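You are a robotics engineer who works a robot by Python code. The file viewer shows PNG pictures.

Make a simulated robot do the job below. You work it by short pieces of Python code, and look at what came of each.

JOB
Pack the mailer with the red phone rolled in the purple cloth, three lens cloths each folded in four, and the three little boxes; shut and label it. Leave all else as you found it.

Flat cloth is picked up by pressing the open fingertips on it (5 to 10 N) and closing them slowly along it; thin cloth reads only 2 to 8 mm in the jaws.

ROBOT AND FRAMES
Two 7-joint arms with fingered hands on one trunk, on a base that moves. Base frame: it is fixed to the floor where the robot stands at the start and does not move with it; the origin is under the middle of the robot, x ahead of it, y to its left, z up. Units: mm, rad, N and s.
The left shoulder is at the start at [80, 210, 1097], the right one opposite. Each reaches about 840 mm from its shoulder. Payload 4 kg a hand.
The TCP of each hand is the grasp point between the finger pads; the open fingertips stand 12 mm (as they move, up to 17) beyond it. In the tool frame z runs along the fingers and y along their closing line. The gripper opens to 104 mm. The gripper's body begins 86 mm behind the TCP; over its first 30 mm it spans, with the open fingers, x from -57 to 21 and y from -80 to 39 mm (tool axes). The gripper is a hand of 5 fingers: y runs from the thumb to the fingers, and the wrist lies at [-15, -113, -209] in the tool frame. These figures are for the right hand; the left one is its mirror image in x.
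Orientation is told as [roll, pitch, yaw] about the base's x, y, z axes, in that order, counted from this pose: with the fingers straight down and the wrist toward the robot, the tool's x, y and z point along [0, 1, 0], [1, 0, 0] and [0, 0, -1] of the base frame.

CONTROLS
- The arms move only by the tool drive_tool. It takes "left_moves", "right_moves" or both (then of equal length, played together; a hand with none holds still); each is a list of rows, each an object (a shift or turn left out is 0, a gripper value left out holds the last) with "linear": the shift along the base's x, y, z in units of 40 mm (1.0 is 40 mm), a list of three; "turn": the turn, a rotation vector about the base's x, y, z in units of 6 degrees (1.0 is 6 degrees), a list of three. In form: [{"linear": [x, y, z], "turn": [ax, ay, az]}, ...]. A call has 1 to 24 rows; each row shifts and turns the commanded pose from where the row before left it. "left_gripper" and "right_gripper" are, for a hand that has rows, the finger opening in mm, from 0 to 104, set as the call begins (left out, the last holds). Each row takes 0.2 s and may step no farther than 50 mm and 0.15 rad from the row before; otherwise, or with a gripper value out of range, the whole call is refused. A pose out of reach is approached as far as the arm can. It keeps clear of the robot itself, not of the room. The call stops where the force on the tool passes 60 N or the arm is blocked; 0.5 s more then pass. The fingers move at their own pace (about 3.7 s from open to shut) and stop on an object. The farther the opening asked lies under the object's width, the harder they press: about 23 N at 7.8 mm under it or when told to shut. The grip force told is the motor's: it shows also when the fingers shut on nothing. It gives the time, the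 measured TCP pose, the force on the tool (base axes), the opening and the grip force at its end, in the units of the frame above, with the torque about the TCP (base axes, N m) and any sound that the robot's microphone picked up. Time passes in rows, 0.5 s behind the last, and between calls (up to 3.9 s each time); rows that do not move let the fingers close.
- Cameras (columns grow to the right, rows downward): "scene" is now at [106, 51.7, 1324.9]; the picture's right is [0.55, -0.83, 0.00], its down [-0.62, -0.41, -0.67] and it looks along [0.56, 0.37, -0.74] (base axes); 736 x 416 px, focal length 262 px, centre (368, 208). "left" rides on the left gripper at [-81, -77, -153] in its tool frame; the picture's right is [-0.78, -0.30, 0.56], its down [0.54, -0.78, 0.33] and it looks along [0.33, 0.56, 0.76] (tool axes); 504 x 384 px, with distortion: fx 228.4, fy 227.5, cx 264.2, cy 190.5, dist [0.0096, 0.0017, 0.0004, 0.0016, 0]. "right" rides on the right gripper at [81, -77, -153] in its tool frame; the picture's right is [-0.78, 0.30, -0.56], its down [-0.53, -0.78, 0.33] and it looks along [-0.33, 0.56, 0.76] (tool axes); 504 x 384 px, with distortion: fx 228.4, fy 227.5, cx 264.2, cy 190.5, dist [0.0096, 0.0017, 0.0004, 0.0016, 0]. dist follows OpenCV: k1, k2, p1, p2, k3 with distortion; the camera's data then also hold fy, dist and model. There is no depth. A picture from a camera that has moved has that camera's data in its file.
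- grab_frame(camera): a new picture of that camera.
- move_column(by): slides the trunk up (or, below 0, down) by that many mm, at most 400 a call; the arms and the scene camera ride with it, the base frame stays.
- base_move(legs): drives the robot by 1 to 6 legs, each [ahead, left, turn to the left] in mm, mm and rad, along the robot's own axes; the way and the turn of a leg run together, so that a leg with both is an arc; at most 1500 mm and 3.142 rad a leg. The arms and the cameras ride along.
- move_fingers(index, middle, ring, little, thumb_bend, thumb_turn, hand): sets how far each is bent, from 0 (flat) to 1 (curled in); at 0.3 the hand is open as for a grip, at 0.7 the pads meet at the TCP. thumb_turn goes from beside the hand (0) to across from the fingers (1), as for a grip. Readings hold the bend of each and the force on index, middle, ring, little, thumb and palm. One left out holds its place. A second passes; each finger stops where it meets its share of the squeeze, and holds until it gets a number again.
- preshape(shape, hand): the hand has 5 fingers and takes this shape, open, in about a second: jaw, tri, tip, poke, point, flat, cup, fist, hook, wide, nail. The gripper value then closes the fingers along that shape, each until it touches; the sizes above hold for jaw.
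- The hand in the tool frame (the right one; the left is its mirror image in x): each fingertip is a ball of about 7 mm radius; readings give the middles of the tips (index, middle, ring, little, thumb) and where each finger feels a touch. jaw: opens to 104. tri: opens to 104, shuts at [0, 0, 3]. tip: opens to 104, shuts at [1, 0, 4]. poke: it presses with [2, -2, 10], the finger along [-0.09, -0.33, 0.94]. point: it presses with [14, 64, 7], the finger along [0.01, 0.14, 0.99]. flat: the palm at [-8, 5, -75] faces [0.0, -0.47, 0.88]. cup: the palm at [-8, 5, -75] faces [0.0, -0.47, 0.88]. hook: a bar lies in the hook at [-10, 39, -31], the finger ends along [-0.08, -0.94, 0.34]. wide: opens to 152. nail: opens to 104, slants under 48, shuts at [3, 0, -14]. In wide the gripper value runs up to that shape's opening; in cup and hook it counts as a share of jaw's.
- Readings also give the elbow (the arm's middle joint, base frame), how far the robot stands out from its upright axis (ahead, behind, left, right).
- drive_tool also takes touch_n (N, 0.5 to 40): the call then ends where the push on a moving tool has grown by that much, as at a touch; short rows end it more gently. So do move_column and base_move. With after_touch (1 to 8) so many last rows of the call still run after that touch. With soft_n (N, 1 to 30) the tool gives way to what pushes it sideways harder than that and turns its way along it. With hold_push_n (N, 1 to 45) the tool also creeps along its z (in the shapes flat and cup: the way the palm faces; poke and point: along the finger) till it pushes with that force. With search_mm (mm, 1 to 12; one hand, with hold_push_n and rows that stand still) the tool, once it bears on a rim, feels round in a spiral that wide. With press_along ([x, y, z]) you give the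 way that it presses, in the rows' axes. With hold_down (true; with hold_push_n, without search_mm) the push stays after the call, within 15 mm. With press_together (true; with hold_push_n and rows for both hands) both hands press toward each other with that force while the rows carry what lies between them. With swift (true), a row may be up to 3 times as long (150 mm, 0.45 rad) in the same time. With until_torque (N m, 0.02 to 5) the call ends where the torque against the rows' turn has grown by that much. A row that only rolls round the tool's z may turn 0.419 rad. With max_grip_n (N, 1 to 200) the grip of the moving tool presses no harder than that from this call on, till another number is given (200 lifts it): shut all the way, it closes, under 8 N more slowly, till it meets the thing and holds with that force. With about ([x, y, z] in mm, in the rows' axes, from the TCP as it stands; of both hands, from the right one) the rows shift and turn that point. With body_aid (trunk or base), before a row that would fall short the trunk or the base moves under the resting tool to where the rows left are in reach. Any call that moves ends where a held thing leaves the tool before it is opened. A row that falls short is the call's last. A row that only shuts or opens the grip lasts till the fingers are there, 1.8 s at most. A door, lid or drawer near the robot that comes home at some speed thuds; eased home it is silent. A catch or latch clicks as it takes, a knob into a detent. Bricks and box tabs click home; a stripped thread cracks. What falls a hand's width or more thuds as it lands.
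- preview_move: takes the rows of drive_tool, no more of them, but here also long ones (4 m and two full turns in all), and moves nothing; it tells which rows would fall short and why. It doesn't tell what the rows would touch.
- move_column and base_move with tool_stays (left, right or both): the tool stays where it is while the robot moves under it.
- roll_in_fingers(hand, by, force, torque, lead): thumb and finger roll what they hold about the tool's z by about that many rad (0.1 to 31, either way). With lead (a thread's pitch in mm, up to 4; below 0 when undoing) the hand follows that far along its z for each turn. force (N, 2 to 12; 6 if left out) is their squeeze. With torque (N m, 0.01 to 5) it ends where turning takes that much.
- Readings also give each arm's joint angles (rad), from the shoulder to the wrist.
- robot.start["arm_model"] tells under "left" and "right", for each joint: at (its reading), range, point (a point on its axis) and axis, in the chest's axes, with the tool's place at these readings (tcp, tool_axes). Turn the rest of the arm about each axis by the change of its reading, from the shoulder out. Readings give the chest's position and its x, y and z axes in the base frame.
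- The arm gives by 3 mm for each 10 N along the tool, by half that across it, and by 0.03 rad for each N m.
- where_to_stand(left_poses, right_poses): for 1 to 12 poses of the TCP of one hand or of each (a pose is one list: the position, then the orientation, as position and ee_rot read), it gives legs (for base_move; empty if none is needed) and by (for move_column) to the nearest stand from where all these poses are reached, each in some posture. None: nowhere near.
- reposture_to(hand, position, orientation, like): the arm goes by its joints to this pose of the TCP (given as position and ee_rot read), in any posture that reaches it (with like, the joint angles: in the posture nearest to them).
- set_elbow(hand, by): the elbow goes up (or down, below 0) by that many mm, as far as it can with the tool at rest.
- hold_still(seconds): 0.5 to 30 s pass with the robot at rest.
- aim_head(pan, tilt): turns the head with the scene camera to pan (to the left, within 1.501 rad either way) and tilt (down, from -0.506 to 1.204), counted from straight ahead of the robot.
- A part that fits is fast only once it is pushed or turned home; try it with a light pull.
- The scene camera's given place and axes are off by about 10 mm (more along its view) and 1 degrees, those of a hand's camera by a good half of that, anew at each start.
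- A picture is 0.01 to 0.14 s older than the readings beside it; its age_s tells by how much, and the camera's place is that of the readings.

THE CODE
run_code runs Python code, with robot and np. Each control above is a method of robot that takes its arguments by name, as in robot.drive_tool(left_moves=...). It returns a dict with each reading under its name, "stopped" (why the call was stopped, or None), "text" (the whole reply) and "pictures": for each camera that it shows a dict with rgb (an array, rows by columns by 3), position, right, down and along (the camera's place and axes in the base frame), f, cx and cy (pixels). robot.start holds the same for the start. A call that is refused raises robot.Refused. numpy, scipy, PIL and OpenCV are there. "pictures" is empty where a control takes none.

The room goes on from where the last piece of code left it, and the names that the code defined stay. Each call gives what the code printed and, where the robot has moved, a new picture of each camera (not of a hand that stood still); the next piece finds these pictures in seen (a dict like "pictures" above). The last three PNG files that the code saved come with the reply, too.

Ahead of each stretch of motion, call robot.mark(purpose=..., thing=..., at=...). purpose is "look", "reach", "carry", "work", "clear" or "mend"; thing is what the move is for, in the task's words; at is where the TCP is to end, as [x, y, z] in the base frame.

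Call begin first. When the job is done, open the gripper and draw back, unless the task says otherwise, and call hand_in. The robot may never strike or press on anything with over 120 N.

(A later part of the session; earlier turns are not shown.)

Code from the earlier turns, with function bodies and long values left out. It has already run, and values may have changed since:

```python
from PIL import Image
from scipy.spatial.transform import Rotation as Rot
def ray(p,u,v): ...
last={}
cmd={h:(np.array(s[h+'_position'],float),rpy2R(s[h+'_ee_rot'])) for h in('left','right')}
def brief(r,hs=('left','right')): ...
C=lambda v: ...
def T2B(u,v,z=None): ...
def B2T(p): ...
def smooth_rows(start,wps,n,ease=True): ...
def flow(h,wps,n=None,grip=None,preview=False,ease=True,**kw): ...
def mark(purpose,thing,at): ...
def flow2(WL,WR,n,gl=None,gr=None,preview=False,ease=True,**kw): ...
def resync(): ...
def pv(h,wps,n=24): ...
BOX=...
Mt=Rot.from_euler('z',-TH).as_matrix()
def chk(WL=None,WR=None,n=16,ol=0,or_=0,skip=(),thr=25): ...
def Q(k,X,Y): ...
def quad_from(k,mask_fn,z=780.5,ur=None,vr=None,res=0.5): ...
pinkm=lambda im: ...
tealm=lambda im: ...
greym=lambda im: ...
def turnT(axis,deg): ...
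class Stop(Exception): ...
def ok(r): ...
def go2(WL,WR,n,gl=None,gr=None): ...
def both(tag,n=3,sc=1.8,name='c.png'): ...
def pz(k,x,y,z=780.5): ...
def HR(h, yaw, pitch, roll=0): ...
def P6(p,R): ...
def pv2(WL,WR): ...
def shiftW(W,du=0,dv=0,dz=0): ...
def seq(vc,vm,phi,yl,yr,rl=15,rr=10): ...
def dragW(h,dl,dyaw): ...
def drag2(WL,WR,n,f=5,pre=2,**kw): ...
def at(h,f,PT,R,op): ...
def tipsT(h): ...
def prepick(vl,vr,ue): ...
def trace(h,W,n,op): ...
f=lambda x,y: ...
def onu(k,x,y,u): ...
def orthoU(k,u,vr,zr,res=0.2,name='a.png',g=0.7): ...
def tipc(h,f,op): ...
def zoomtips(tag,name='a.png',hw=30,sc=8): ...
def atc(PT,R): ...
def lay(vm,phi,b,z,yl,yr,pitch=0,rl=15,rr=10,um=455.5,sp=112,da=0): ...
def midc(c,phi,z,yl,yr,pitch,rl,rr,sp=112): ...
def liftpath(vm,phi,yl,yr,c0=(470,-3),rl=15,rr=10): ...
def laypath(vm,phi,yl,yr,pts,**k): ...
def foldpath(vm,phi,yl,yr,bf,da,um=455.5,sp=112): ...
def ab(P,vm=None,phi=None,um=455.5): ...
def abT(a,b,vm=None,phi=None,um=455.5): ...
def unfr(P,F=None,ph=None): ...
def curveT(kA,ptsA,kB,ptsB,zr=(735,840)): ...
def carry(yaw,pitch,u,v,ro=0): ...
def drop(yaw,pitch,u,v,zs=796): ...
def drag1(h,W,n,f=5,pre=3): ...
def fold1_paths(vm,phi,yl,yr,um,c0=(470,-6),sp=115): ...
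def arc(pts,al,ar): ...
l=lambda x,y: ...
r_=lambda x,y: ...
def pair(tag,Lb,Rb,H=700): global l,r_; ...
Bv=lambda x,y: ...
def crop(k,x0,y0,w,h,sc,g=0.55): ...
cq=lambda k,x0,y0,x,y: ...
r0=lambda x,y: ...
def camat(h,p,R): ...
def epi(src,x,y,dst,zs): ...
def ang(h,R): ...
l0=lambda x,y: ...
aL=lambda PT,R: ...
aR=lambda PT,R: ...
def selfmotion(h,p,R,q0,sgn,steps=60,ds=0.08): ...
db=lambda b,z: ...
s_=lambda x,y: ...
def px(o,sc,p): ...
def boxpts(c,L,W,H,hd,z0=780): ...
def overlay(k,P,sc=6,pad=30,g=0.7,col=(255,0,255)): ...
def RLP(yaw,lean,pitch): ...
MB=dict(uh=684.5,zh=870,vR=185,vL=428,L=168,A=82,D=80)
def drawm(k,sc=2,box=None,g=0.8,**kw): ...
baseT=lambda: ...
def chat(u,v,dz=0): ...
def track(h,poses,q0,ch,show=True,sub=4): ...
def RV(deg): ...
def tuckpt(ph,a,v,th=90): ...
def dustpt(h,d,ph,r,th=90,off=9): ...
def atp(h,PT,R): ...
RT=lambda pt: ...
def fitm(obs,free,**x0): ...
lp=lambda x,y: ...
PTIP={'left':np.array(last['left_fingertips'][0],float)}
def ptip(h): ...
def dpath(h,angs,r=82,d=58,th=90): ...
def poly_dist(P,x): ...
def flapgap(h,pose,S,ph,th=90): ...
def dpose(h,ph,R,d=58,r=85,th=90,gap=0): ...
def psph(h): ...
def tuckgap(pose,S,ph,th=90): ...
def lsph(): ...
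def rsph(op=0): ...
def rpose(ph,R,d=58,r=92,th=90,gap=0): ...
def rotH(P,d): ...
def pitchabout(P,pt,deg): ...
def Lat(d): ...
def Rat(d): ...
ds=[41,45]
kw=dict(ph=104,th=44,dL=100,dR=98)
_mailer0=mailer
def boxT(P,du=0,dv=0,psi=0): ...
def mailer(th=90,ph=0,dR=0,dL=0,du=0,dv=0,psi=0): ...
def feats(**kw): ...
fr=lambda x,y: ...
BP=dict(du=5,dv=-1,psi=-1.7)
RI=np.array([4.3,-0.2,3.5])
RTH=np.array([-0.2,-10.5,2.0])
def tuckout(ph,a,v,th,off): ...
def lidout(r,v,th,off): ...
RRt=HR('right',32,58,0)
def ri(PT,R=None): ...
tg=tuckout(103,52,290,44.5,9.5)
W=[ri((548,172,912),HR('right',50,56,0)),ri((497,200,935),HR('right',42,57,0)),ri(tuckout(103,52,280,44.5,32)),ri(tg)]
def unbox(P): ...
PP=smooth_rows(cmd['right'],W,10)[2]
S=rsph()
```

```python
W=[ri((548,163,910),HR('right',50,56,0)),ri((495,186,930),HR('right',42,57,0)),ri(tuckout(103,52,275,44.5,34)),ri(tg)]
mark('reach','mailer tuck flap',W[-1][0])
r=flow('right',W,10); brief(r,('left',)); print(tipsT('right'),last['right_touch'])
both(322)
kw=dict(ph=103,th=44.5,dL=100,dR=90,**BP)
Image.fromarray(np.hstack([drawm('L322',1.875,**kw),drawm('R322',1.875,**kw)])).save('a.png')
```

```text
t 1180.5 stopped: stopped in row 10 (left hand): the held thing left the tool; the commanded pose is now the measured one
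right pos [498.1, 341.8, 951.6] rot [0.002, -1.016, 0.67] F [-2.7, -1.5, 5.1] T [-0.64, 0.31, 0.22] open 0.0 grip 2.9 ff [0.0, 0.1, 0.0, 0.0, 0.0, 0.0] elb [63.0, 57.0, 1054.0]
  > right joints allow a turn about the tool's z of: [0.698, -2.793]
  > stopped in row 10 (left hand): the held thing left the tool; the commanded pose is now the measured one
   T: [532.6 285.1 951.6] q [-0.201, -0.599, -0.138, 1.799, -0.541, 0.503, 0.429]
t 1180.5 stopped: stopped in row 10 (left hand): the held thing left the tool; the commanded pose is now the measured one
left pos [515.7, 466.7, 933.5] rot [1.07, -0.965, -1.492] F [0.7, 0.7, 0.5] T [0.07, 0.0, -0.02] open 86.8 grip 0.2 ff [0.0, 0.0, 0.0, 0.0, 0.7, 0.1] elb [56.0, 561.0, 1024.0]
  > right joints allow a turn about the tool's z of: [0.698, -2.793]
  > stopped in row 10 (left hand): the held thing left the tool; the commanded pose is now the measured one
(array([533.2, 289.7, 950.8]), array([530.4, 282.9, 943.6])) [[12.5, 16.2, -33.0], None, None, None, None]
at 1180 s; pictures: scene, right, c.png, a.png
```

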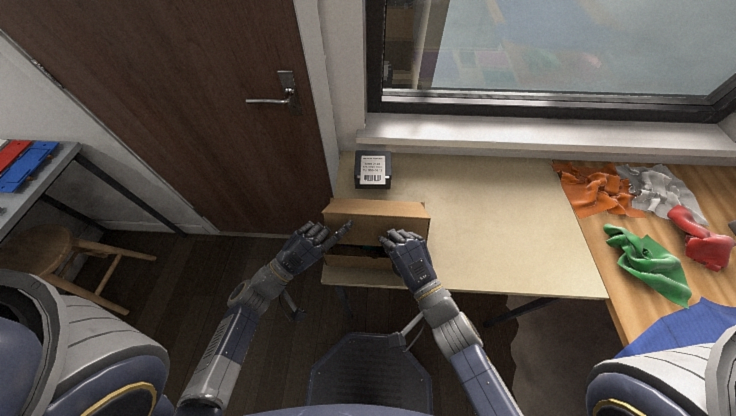

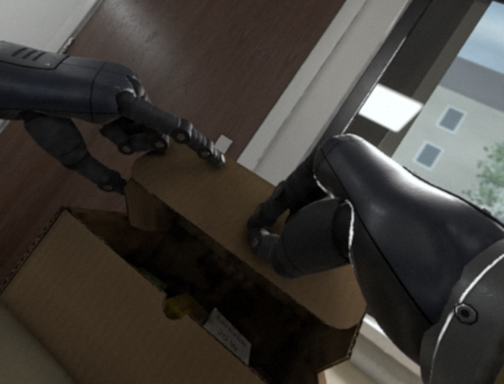

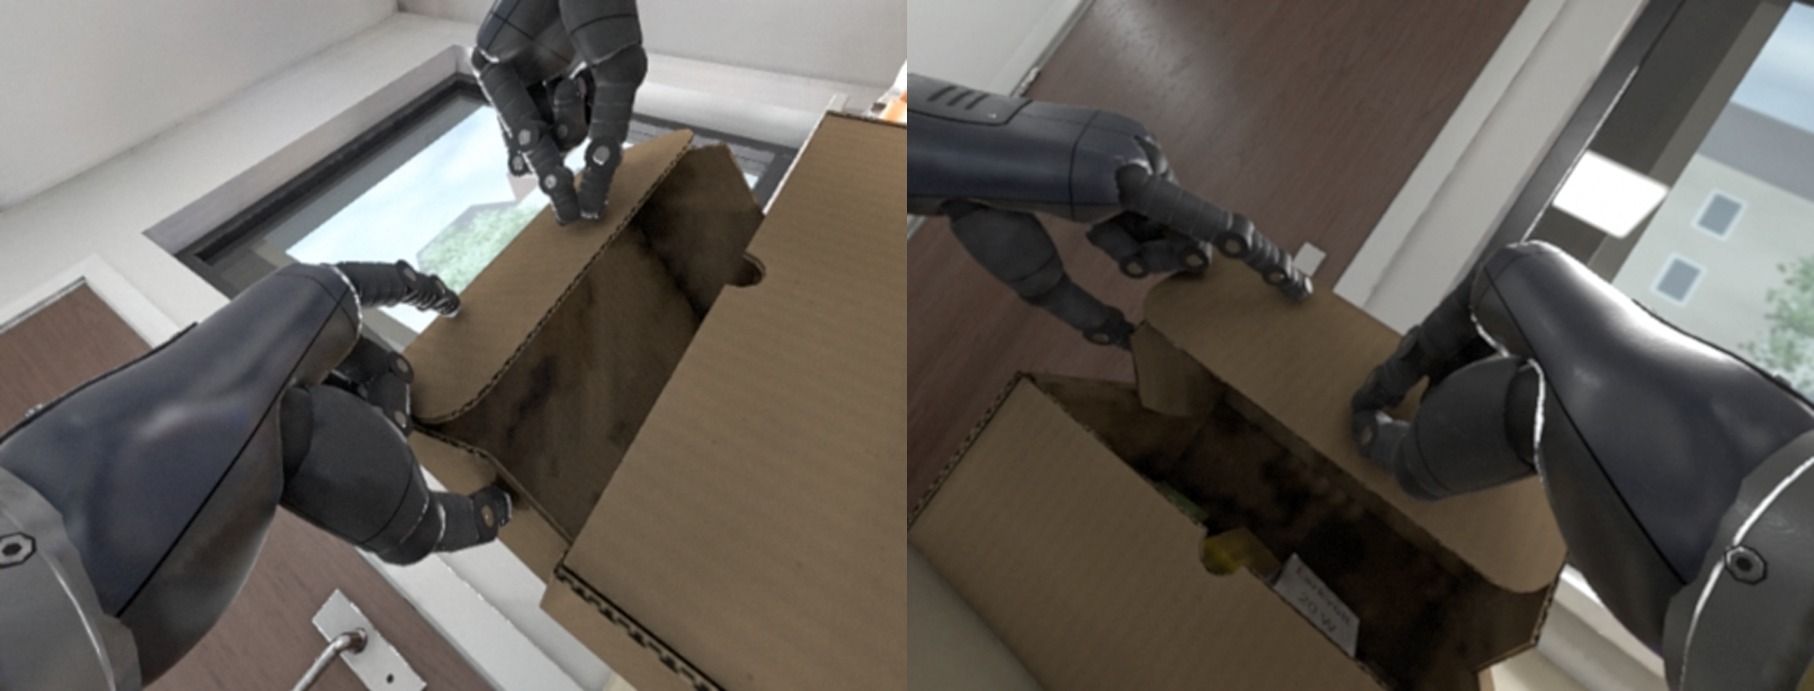

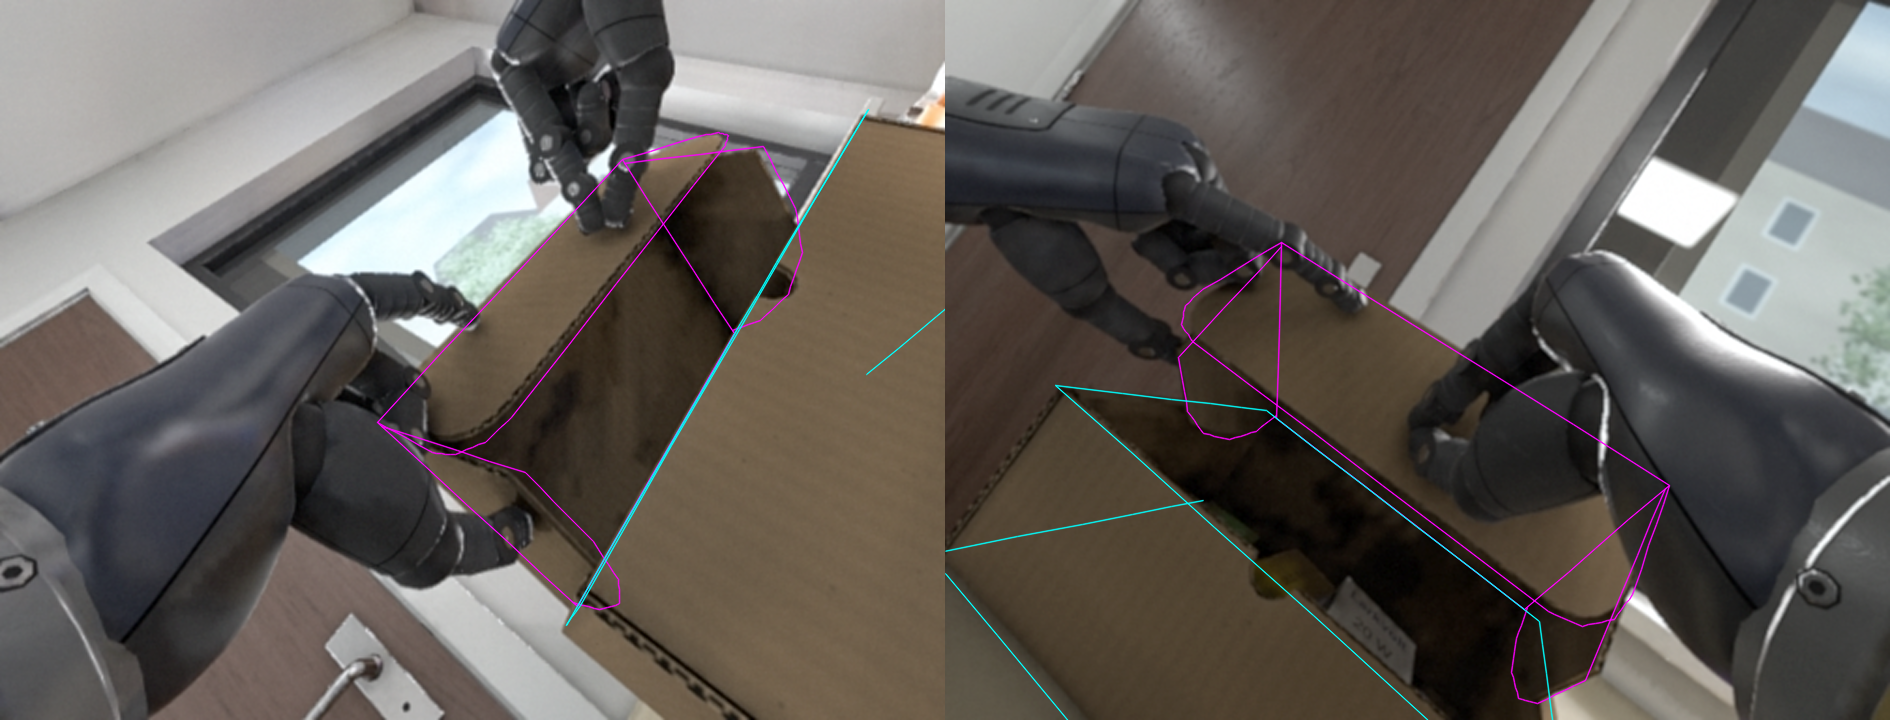

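```python
resync()
st=fitm([('R322','FL',fr(1026,372)),('R322','tL',fr(1146,295)),('R322','tR',fr(1535,588)),('L322','FR',f(828,110)),('L322','FL',f(553,580)),('L322','tR',f(688,131)),('L322','dR',f(726,146)),('R322','dL',fr(1138,322))],['th','ph','du','psi'],th=44,ph=102,dR=90,dL=100,du=5,dv=-1,psi=-1.7)
def panelgap(P,S,**kw):
    X=(P[0]+S[:,:3]@P[1].T)@Mt.T; m=mailer(**kw); out={}
    rim=m['rim']; base=m['base']
    pan={k:np.array(m[k]) for k in ('lid','tuck','dR','dL')}; pan['lid']=pan['lid'][:4]
    pan['front']=np.array([rim[1],rim[2],base[2],base[1]]); pan['leftw']=np.array([rim[2],rim[3],base[3],base[2]]); pan['rightw']=np.array([rim[0],rim[1],base[1],base[0]]); pan['back']=np.array([rim[0],rim[3],base[3],base[0]])
    for k,Q in pan.items():
        c=Q.mean(0); U,_,Vt=np.linalg.svd(Q-c); Q2=(Q-c)@Vt[:2].T
        g=[np.hypot((x-c)@Vt[2],poly_dist(Q2,(x-c)@Vt[:2].T))-r-1.5 for x,r in zip(X,S[:,3])]; out[k]=(int(round(min(g))),int(np.argmin(g)))
    return out
def pathgap(h,W,n,S,thr=12,**kw):
    for i,x in enumerate(smooth_rows(cmd[h],W,n)[2]): print(i,{k:v for k,v in panelgap(x,S,**kw).items() if v[0]<thr},end='; ')
    print()
LI=np.array([-14.2,61.5,0.4]); PTIP['left']=LI.copy(); LT=np.array([0,-36.7,3.])
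BP=dict(du=round(st['du'],1),dv=-1,psi=round(st['psi'],1)); kw=dict(th=st['th'],ph=st['ph'],dL=92,dR=90,**BP)
RLl=HR('left',-68,22,0); cur=cmd['left']; Rmid=Rot.from_rotvec(Rot.from_matrix(RLl@cur[1].T).as_rotvec()*0.55).as_matrix()@cur[1]
WL=[(cur[0]+T2B(-10,20,14)-T2B(0,0,0),cur[1]),atp('left',(558,392,1016),Rmid),atp('left',lidout(140,374,st['th'],30),RLl),atp('left',lidout(128,368,st['th'],9),RLl)]
flow('left',WL,10,preview=True); pathgap('left',WL,10,lsph(),**kw); chk(WL,None,10,85,0,skip=tuple(BOX))
print(pv('left',WL+[atp('left',lidout(128,368,t,3),RLl) for t in (35,25,15,5,0)]))
for t in (27,0): print(t,panelgap(atp('left',lidout(128,368,t,9),RLl),lsph(),**{**kw,'th':t}))
```

```text
{'th': np.float64(45.8), 'ph': np.float64(102.4), 'du': np.float64(8.0), 'psi': np.float64(-2.1)} res [3.2 1.2 0.1 1.4 0.8 2.2 1.2 0.2 0.8 2.  1.8 0.6 1.4 1.1 1.2 9.1]
10 rows, max step 24 mm 0.135 rad: every row is in reach
0 {'tuck': (2, 0), 'dL': (-9, 7)}; 1 {'dL': (9, 7)}; 2 {}; 3 {}; 4 {}; 5 {}; 6 {}; 7 {}; 8 {}; 9 {}; 10 {'lid': (0, 0), 'dL': (6, 18)}; 
hand-hand min (65, 6, 6) row 0 | tcp dist [127, 151, 162, 164, 167, 157]
   left {}
   right {}
every row is in reach
27 {'lid': (0, 0), 'tuck': (25, 18), 'dR': (174, 0), 'dL': (10, 18), 'front': (40, 7), 'leftw': (21, 7), 'rightw': (197, 0), 'back': (108, 16)}
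0 {'lid': (0, 0), 'tuck': (20, 7), 'dR': (174, 0), 'dL': (13, 17), 'front': (16, 7), 'leftw': (6, 7), 'rightw': (186, 0), 'back': (90, 16)}
at 1180 s; pictures: scene
```

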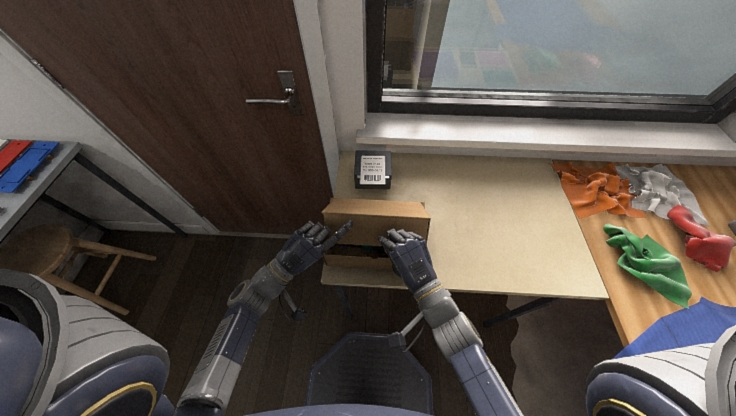

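```python
WL=WL[:2]+[atp('left',lidout(140,378,st['th'],30),RLl),atp('left',lidout(127,374,st['th'],4),RLl)]
mark('work','mailer lid',WL[-1][0])
r=flow('left',WL,11); brief(r,('right',)); print(tipsT('left'),last['left_touch'])
both(323)
Image.fromarray(np.hstack([drawm('L323',1.875,**kw),drawm('R323',1.875,**kw)])).save('a.png')
```

```text
t 1183.3 stopped: None
left pos [550.5, 494.8, 940.6] rot [-0.003, -0.387, -1.075] F [2.3, 0.6, -0.9] T [-0.16, 0.18, -0.28] open 86.1 grip 0.0 ff [0.2, 0.0, 0.1, 0.0, 0.0, 0.0] elb [183.0, 675.0, 1026.0]
  > left joints allow a turn about the tool's z of: [0.175, -5.236]
   T: [601.5 431.4 940.6] q [-1.766, -0.494, 1.716, 1.677, 1.419, -1.243, -1.154]
t 1183.3 stopped: None
right pos [498.3, 342.2, 951.9] rot [0.002, -1.016, 0.67] F [-2.6, -0.3, 5.3] T [-0.66, 0.31, 0.19] open 0.0 grip 4.3 ff [0.0, 0.0, 0.0, 0.0, 4.3, 0.0] elb [62.0, 57.0, 1055.0]
  > left joints allow a turn about the tool's z of: [0.175, -5.236]
(array([610.6, 371.8, 965.5]), array([590.2, 461.2, 924.2])) [None, None, None, None, [-3.3, -33.4, 6.3]]
at 1183 s; pictures: scene, left, c.png, a.png
```

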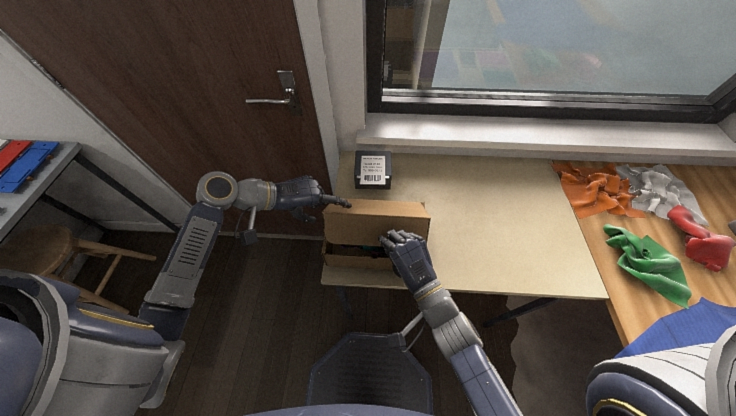

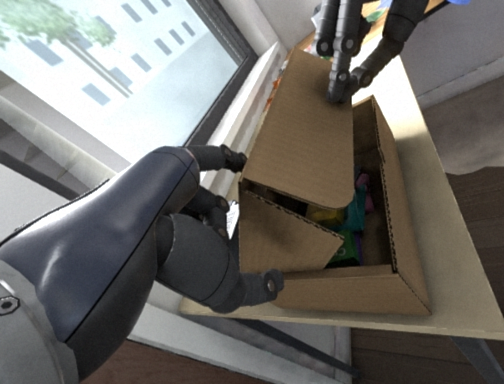

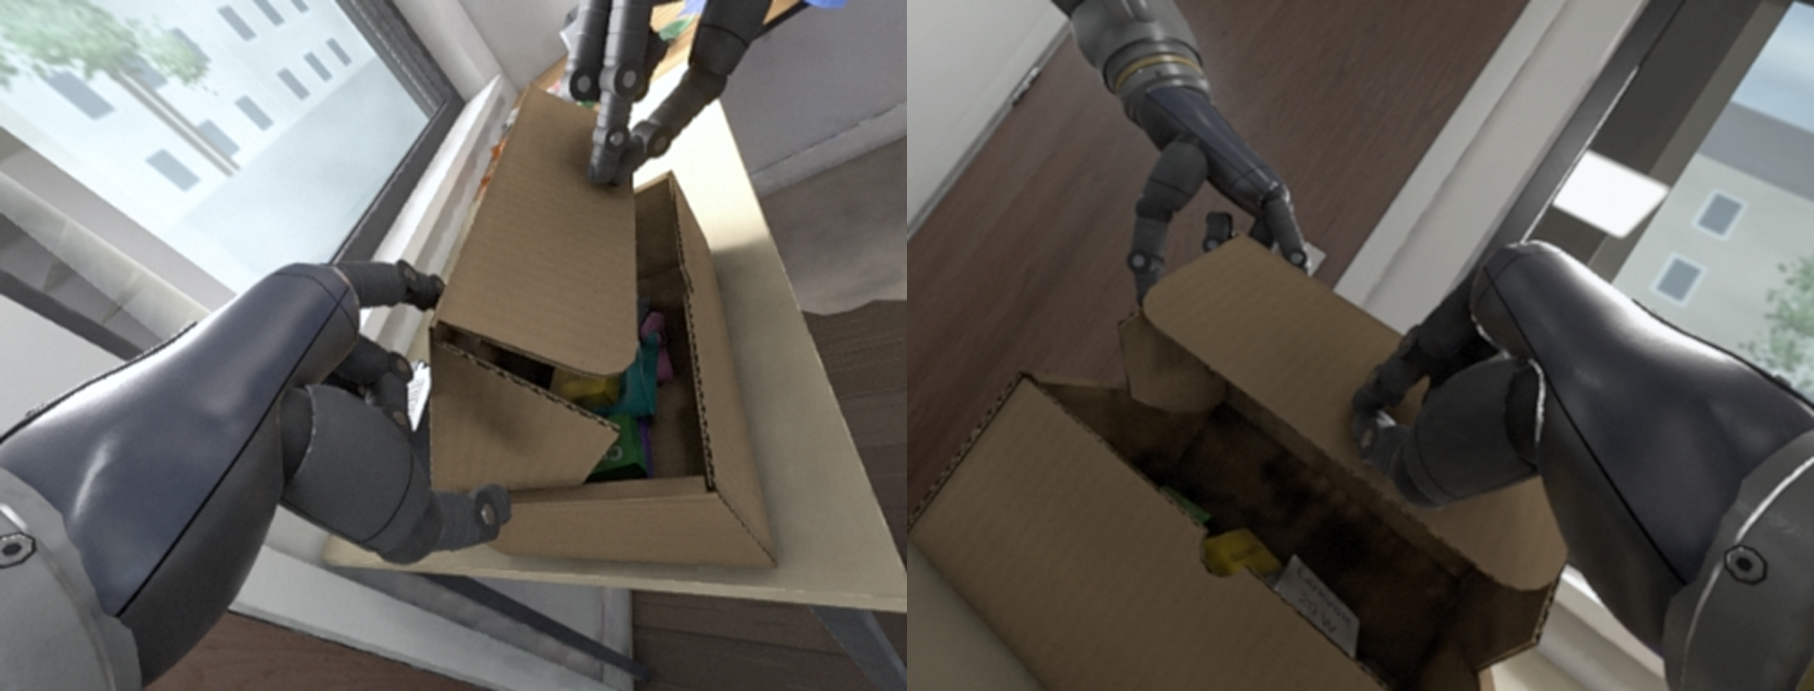

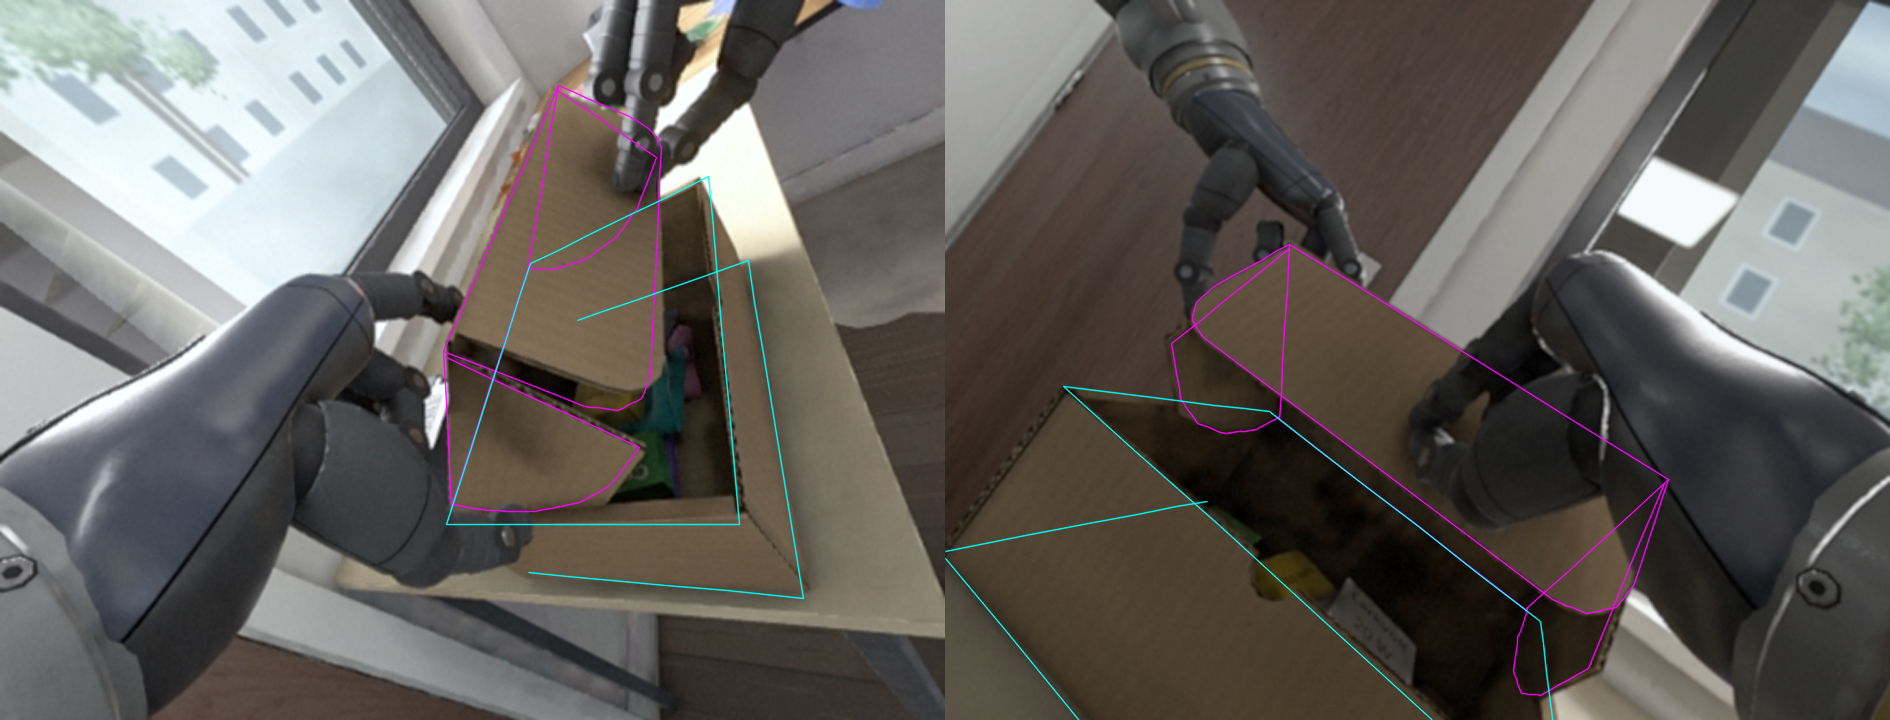

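```python
obs=[('R323','FL',fr(1026,372)),('R323','tL',fr(1146,295)),('R323','tR',fr(1535,588)),('R323','cL',fr(1239,235)),('L323','FL',f(717,498)),('L323','FR',f(672,172)),('L323','bFL',f(776,566)),('L323','cL',f(438,322)),('L323','cR',f(527,85)),('L323','tL',f(630,366)),('L323','dL',f(620,431))]
st=fitm(obs,['th','ph','du','dv','psi'],th=44,ph=102,dR=90,dL=91,du=5,dv=-1,psi=-1.7)
kw={k:st[k] for k in st}
Image.fromarray(np.hstack([drawm('L323',3.5,(200,30,460,330),**kw),drawm('S323',6,(305,155,455,330),**kw)])).save('a.png')
print(last['right_fingertips'],last['right_touch'],tipsT('right'))
```

```text
{'th': np.float64(45.0), 'ph': np.float64(97.0), 'du': np.float64(10.5), 'dv': np.float64(-1.9), 'psi': np.float64(0.2)} res [3.5 1.6 2.8 0.2 7.  0.3 2.1 0.2 0.7 3.2 1.3 0.2 0.2 0.5 0.3 6.  2.  1.5 4.1 4.1 1.3 2.6]
[[4.3, 1.9, 4.1], [-8.3, -2.5, -55.4], [-24.3, -6.0, -62.9], [-36.5, -6.5, -68.0], [-0.8, -9.0, -0.9]] [None, None, None, None, [-4.6, -7.1, 5.7]] (array([534.3, 291.5, 951.4]), array([528.6, 281.8, 944.7]))
at 1183 s; pictures: a.png
```

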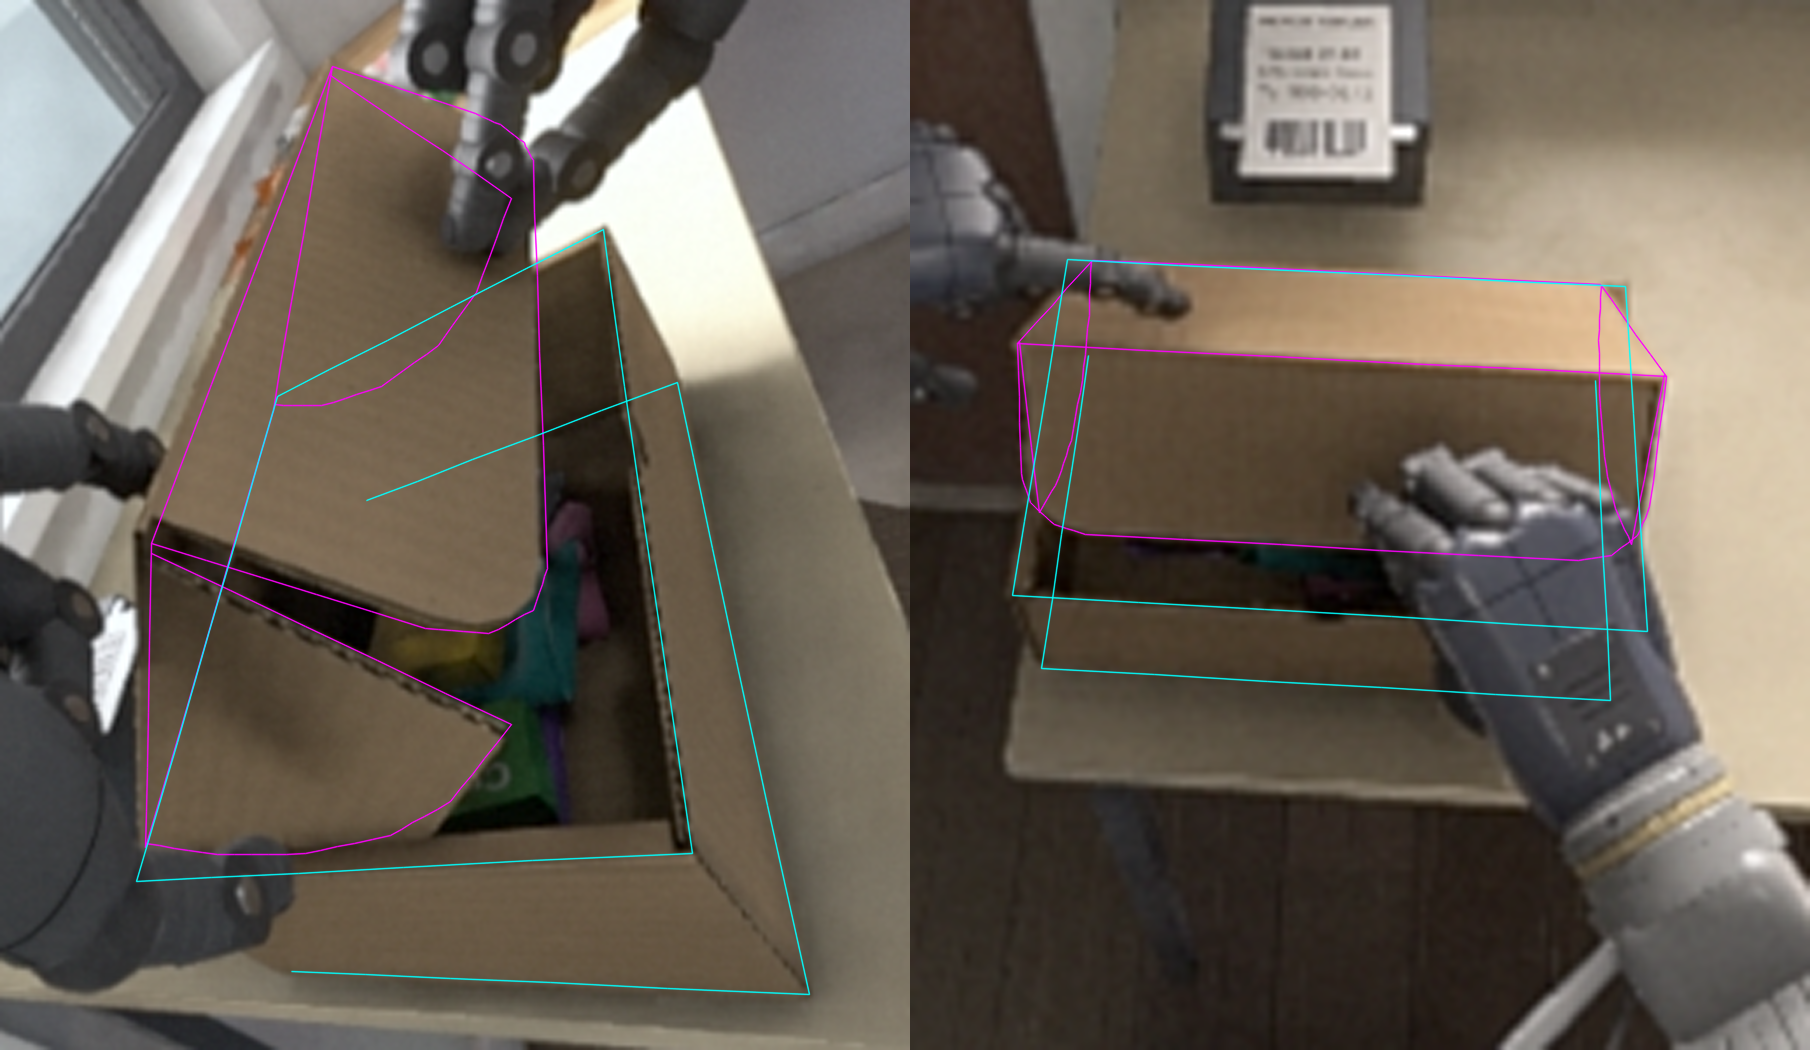

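```python
MB['L']=170.5; MB['A']=77; BP=dict(du=10.5,dv=-2,psi=0)
dT=lambda d:T2B(*d)-T2B(0,0,0)
LS=(cmd['left'][0].copy(),cmd['left'][1].copy()); RS=(cmd['right'][0].copy(),cmd['right'][1].copy())
def Lp(th,off): return (LS[0]+dT(lidout(127,374,th,off)-lidout(127,374,45,7.8)),LS[1])
def Rp_(th,ph,a): return (RS[0]+dT(tuckout(ph,a,284,th,8)-tuckout(97.5,64,284,45,8)),RS[1])
WL=[Lp(43,2),Lp(39,-1),Lp(35,-2)]; WR=[Rp_(43,99,62),Rp_(39,103,58),Rp_(35,107,54)]
print([B2T(w[0]) for w in WR])
mark('work','mailer lid',Lp(0,2)[0])
if flow2(WL,WR,5,preview=True):
    r=flow2(WL,WR,5); print(tipsT('left'),last['left_touch'],tipsT('right'),last['right_touch'])
both(324)
kw=dict(th=35,ph=107,dL=91,dR=90,**BP)
Image.fromarray(np.hstack([drawm('L324',3.5,(200,30,460,330),**kw),drawm('S324',6,(305,155,455,330),**kw)])).save('a.png')
```

```text
[array([532.5, 285.1, 946.3]), array([533.3, 285.1, 935.6]), array([534.5, 285.1, 925.9])]
max step 9 mm 0.000 rad: every row is in reach
t 1184.8 stopped: None
left pos [530.9, 492.5, 918.7] rot [-0.003, -0.394, -1.068] F [4.3, 1.3, 4.6] T [-0.05, 0.21, -0.01] open 88.6 grip 1.7 ff [4.1, 0.0, 0.1, 0.0, 0.0, 0.0] elb [159.0, 650.0, 1016.0]
right pos [499.1, 341.8, 924.6] rot [0.005, -1.012, 0.668] F [-5.3, -0.5, 3.9] T [-0.7, 0.43, 0.18] open 3.6 grip 5.3 ff [0.1, 0.0, 0.1, 0.0, 0.0, 0.0] elb [68.0, 64.0, 1049.0]
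  > left joints allow a turn about the tool's z of: [0.349, -2.793]
  > right joints allow a turn about the tool's z of: [0.698, -2.793]
   left T: [581.7 431.3 918.7] q [-1.583, -0.407, 1.587, 1.689, 1.374, -1.267, -1.237]
   right T: [533.6 285.  924.6] q [-0.171, -0.567, -0.141, 1.693, -0.52, 0.574, 0.396]
(array([593.9, 370.8, 946.4]), array([570.3, 460.9, 902. ])) [[-14.3, 63.8, 2.4], None, None, None, None] (array([534.5, 289.2, 924.6]), array([532. , 281.9, 918.2])) [None, None, None, None, [-4.6, -7.1, 5.7]]
at 1185 s; pictures: scene, right, left, c.png, a.png
```

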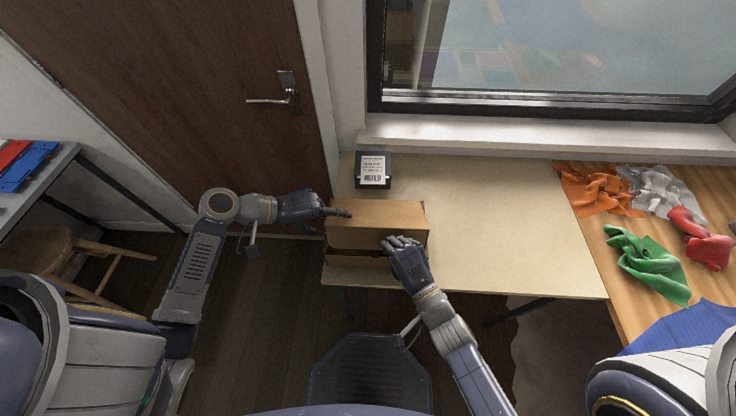

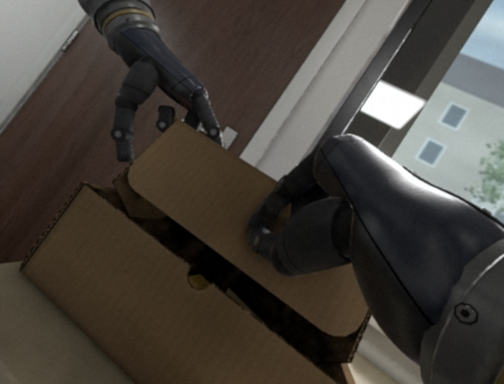

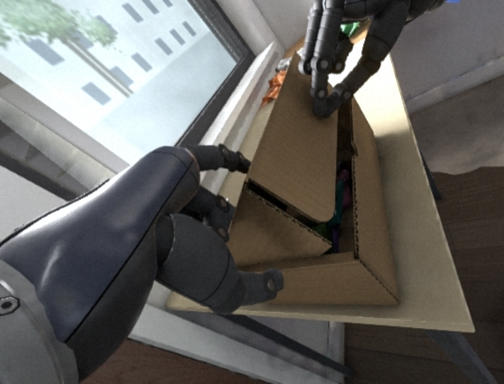

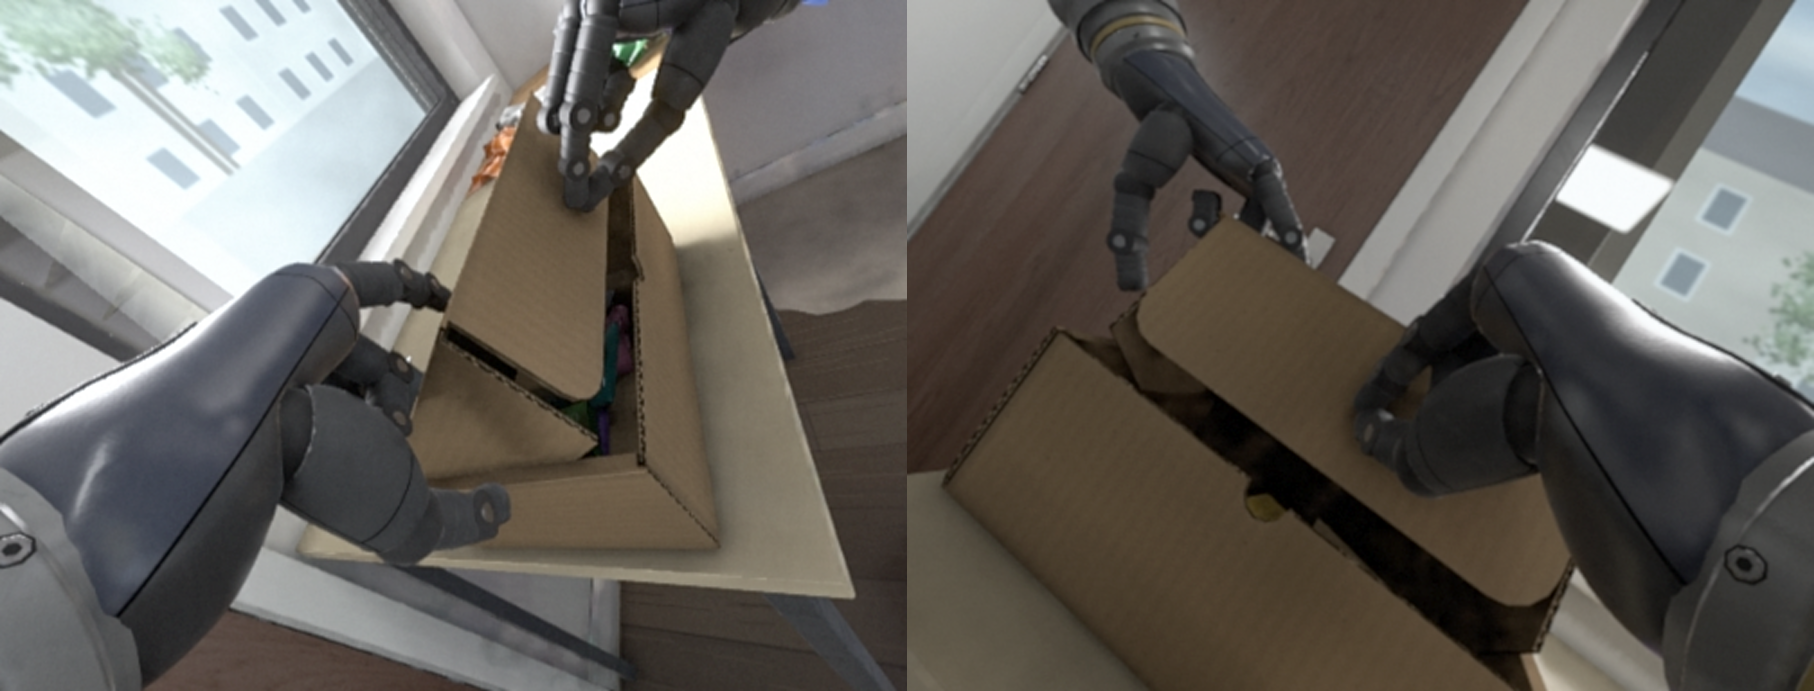

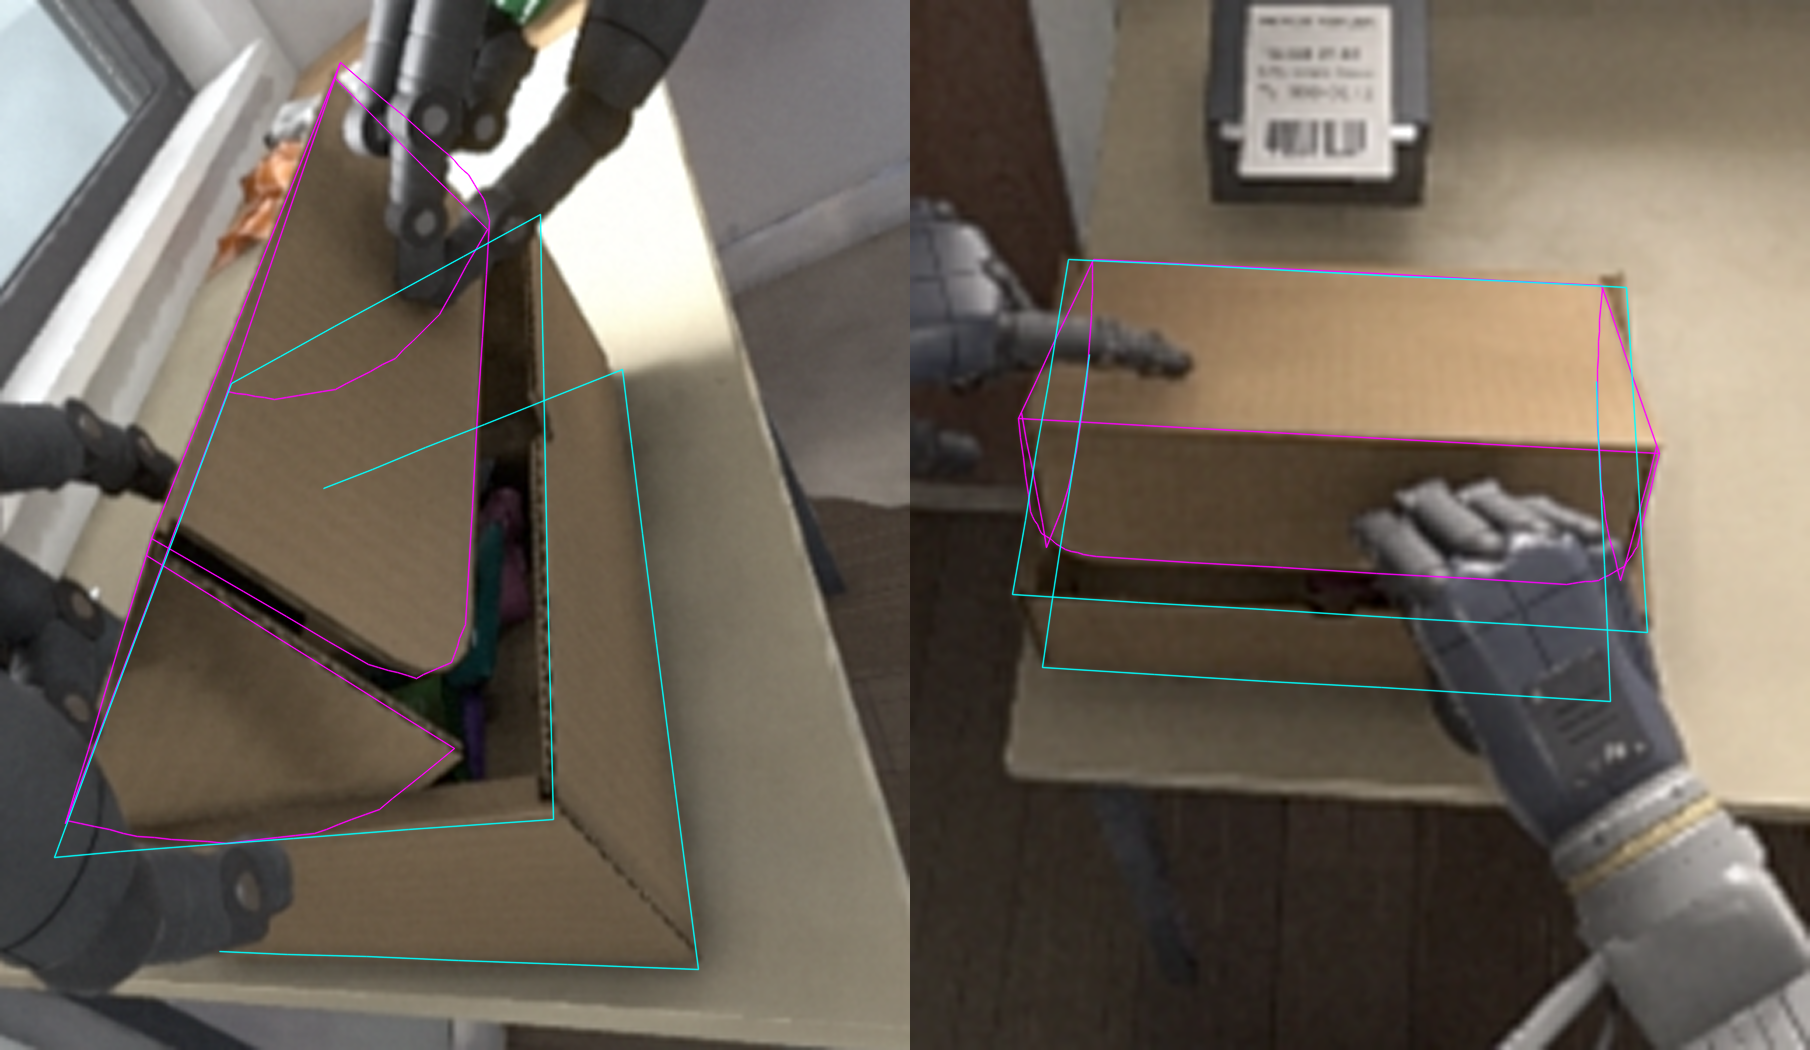

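```python
obs=[('R324','FL',fr(1059,329)),('R324','bFL',fr(944,484)),('R324','tL',fr(1139,322)),('R324','tR',fr(1528,603)),('R324','cL',fr(1228,215)),('L324','FL',f(645,467)),('L324','FR',f(634,172)),('L324','bFL',f(719,547)),('L324','cL',f(446,320)),('L324','cR',f(533,92)),('L324','tL',f(596,393)),('L324','dL',f(598,443))]
st=fitm(obs,['th','ph','du','dv','psi'],th=35,ph=105,dR=90,dL=91,du=10,dv=-1,psi=0)
# the tuck's lower edge and the front rim as lines seen from both hand cameras
def line2(A,B):
    pl=[]
    for k,p,q in (A,B):
        o,r1=ray(C(k),*p); _,r2=ray(C(k),*q); n=np.cross(r1,r2); n/=np.linalg.norm(n); pl.append((Mt@n,(Mt@n)@(Mt@o)))
    return [np.linalg.solve(np.array([pl[0][0],pl[1][0],[0,1,0]]),[pl[0][1],pl[1][1],v]).round(1) for v in (210,305,400)]
a=crop('L324',320,80,60,190,5,0.7); b=crop('R324',70,165,300,215,4.4186,0.55)
Image.fromarray(np.hstack([a,b[:950]])).save('a.png')
```

```text
{'th': np.float64(33.2), 'ph': np.float64(108.0), 'du': np.float64(14.3), 'dv': np.float64(-3.4), 'psi': np.float64(1.5)} res [0.1 0.9 1.4 3.  0.5 5.6 5.8 0.1 4.4 0.1 1.1 0.3 3.  3.2 1.1 1.3 3.3 5.6 0.4 0.7 4.8 3.1 0.  3.2]
at 1185 s; pictures: a.png
```

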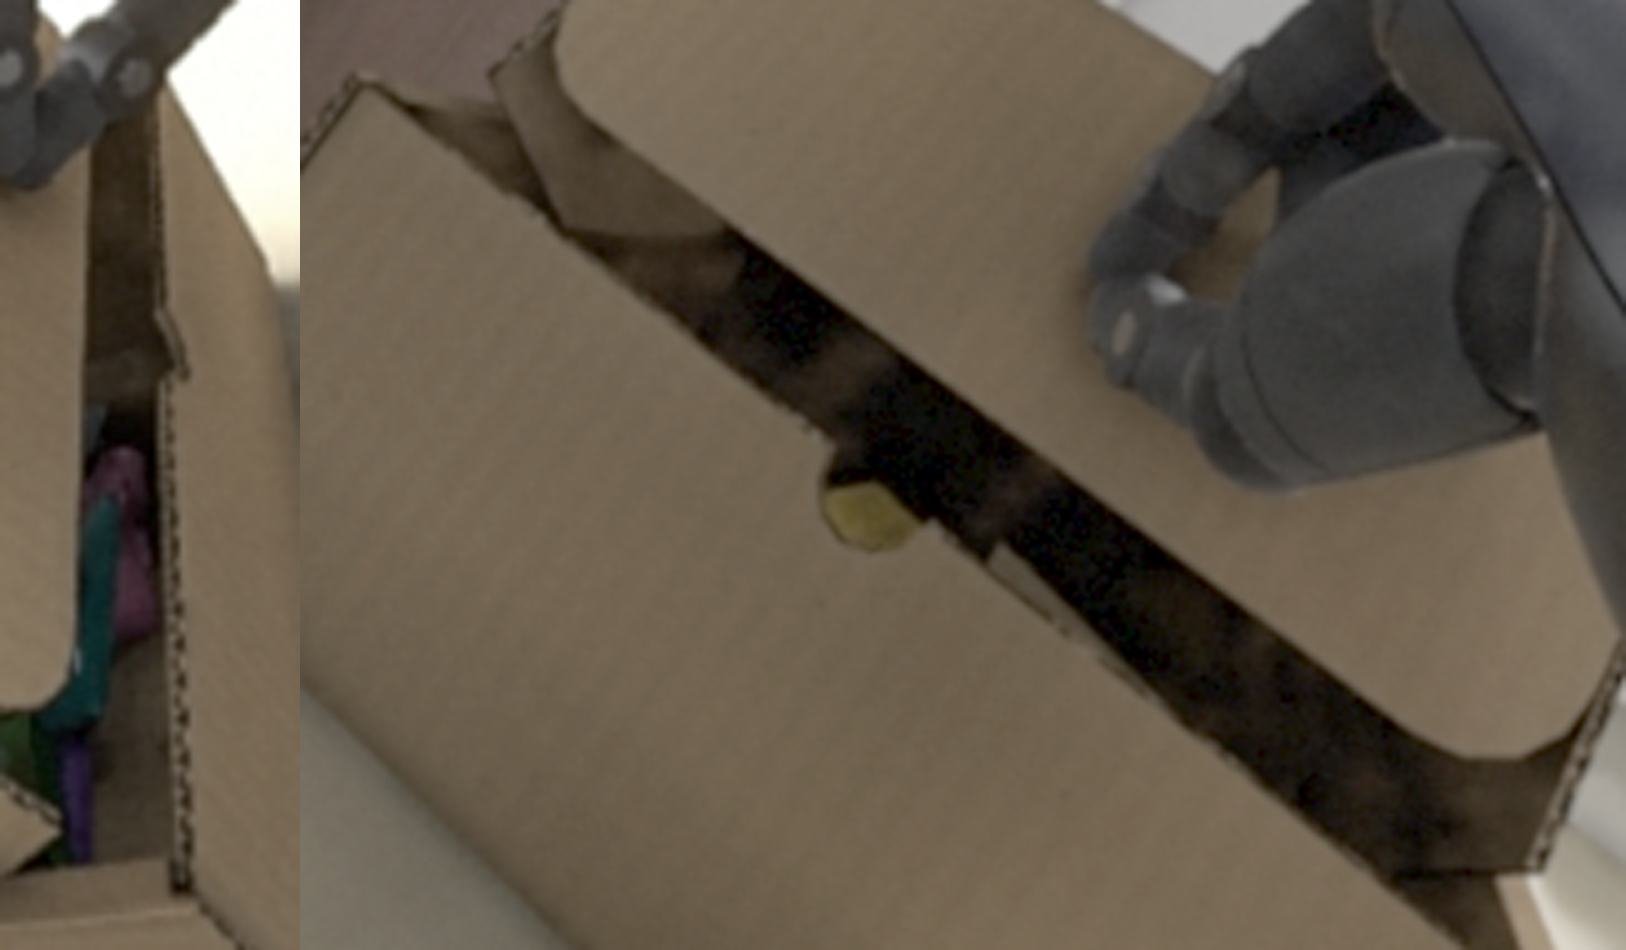

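```python
la=lambda x,y:px((320,80),5,(x,y)); rb=lambda x,y:px((70,165),4.4186,(x-300,y))
print('tuck edge',line2(('L324',la(91,150),la(76,640)),('R324',rb(640,157),rb(1400,730))))
print('rim outer',line2(('L324',la(163,200),la(190,860)),('R324',rb(480,172),rb(1380,880))))
print('cams',B2T(C('L324')['position']),B2T(C('R324')['position']))
```

```text
tuck edge [array([537.1, 210. , 886.9]), array([535.1, 305. , 887.4]), array([533.1, 400. , 887.8])]
rim outer [array([525.6, 210. , 870.6]), array([524. , 305. , 870.6]), array([522.4, 400. , 870.6])]
cams [ 455.8  518.1 1030.1] [351.7 258.2 939.3]
at 1185 s; pictures: none, as the robot has not moved
```

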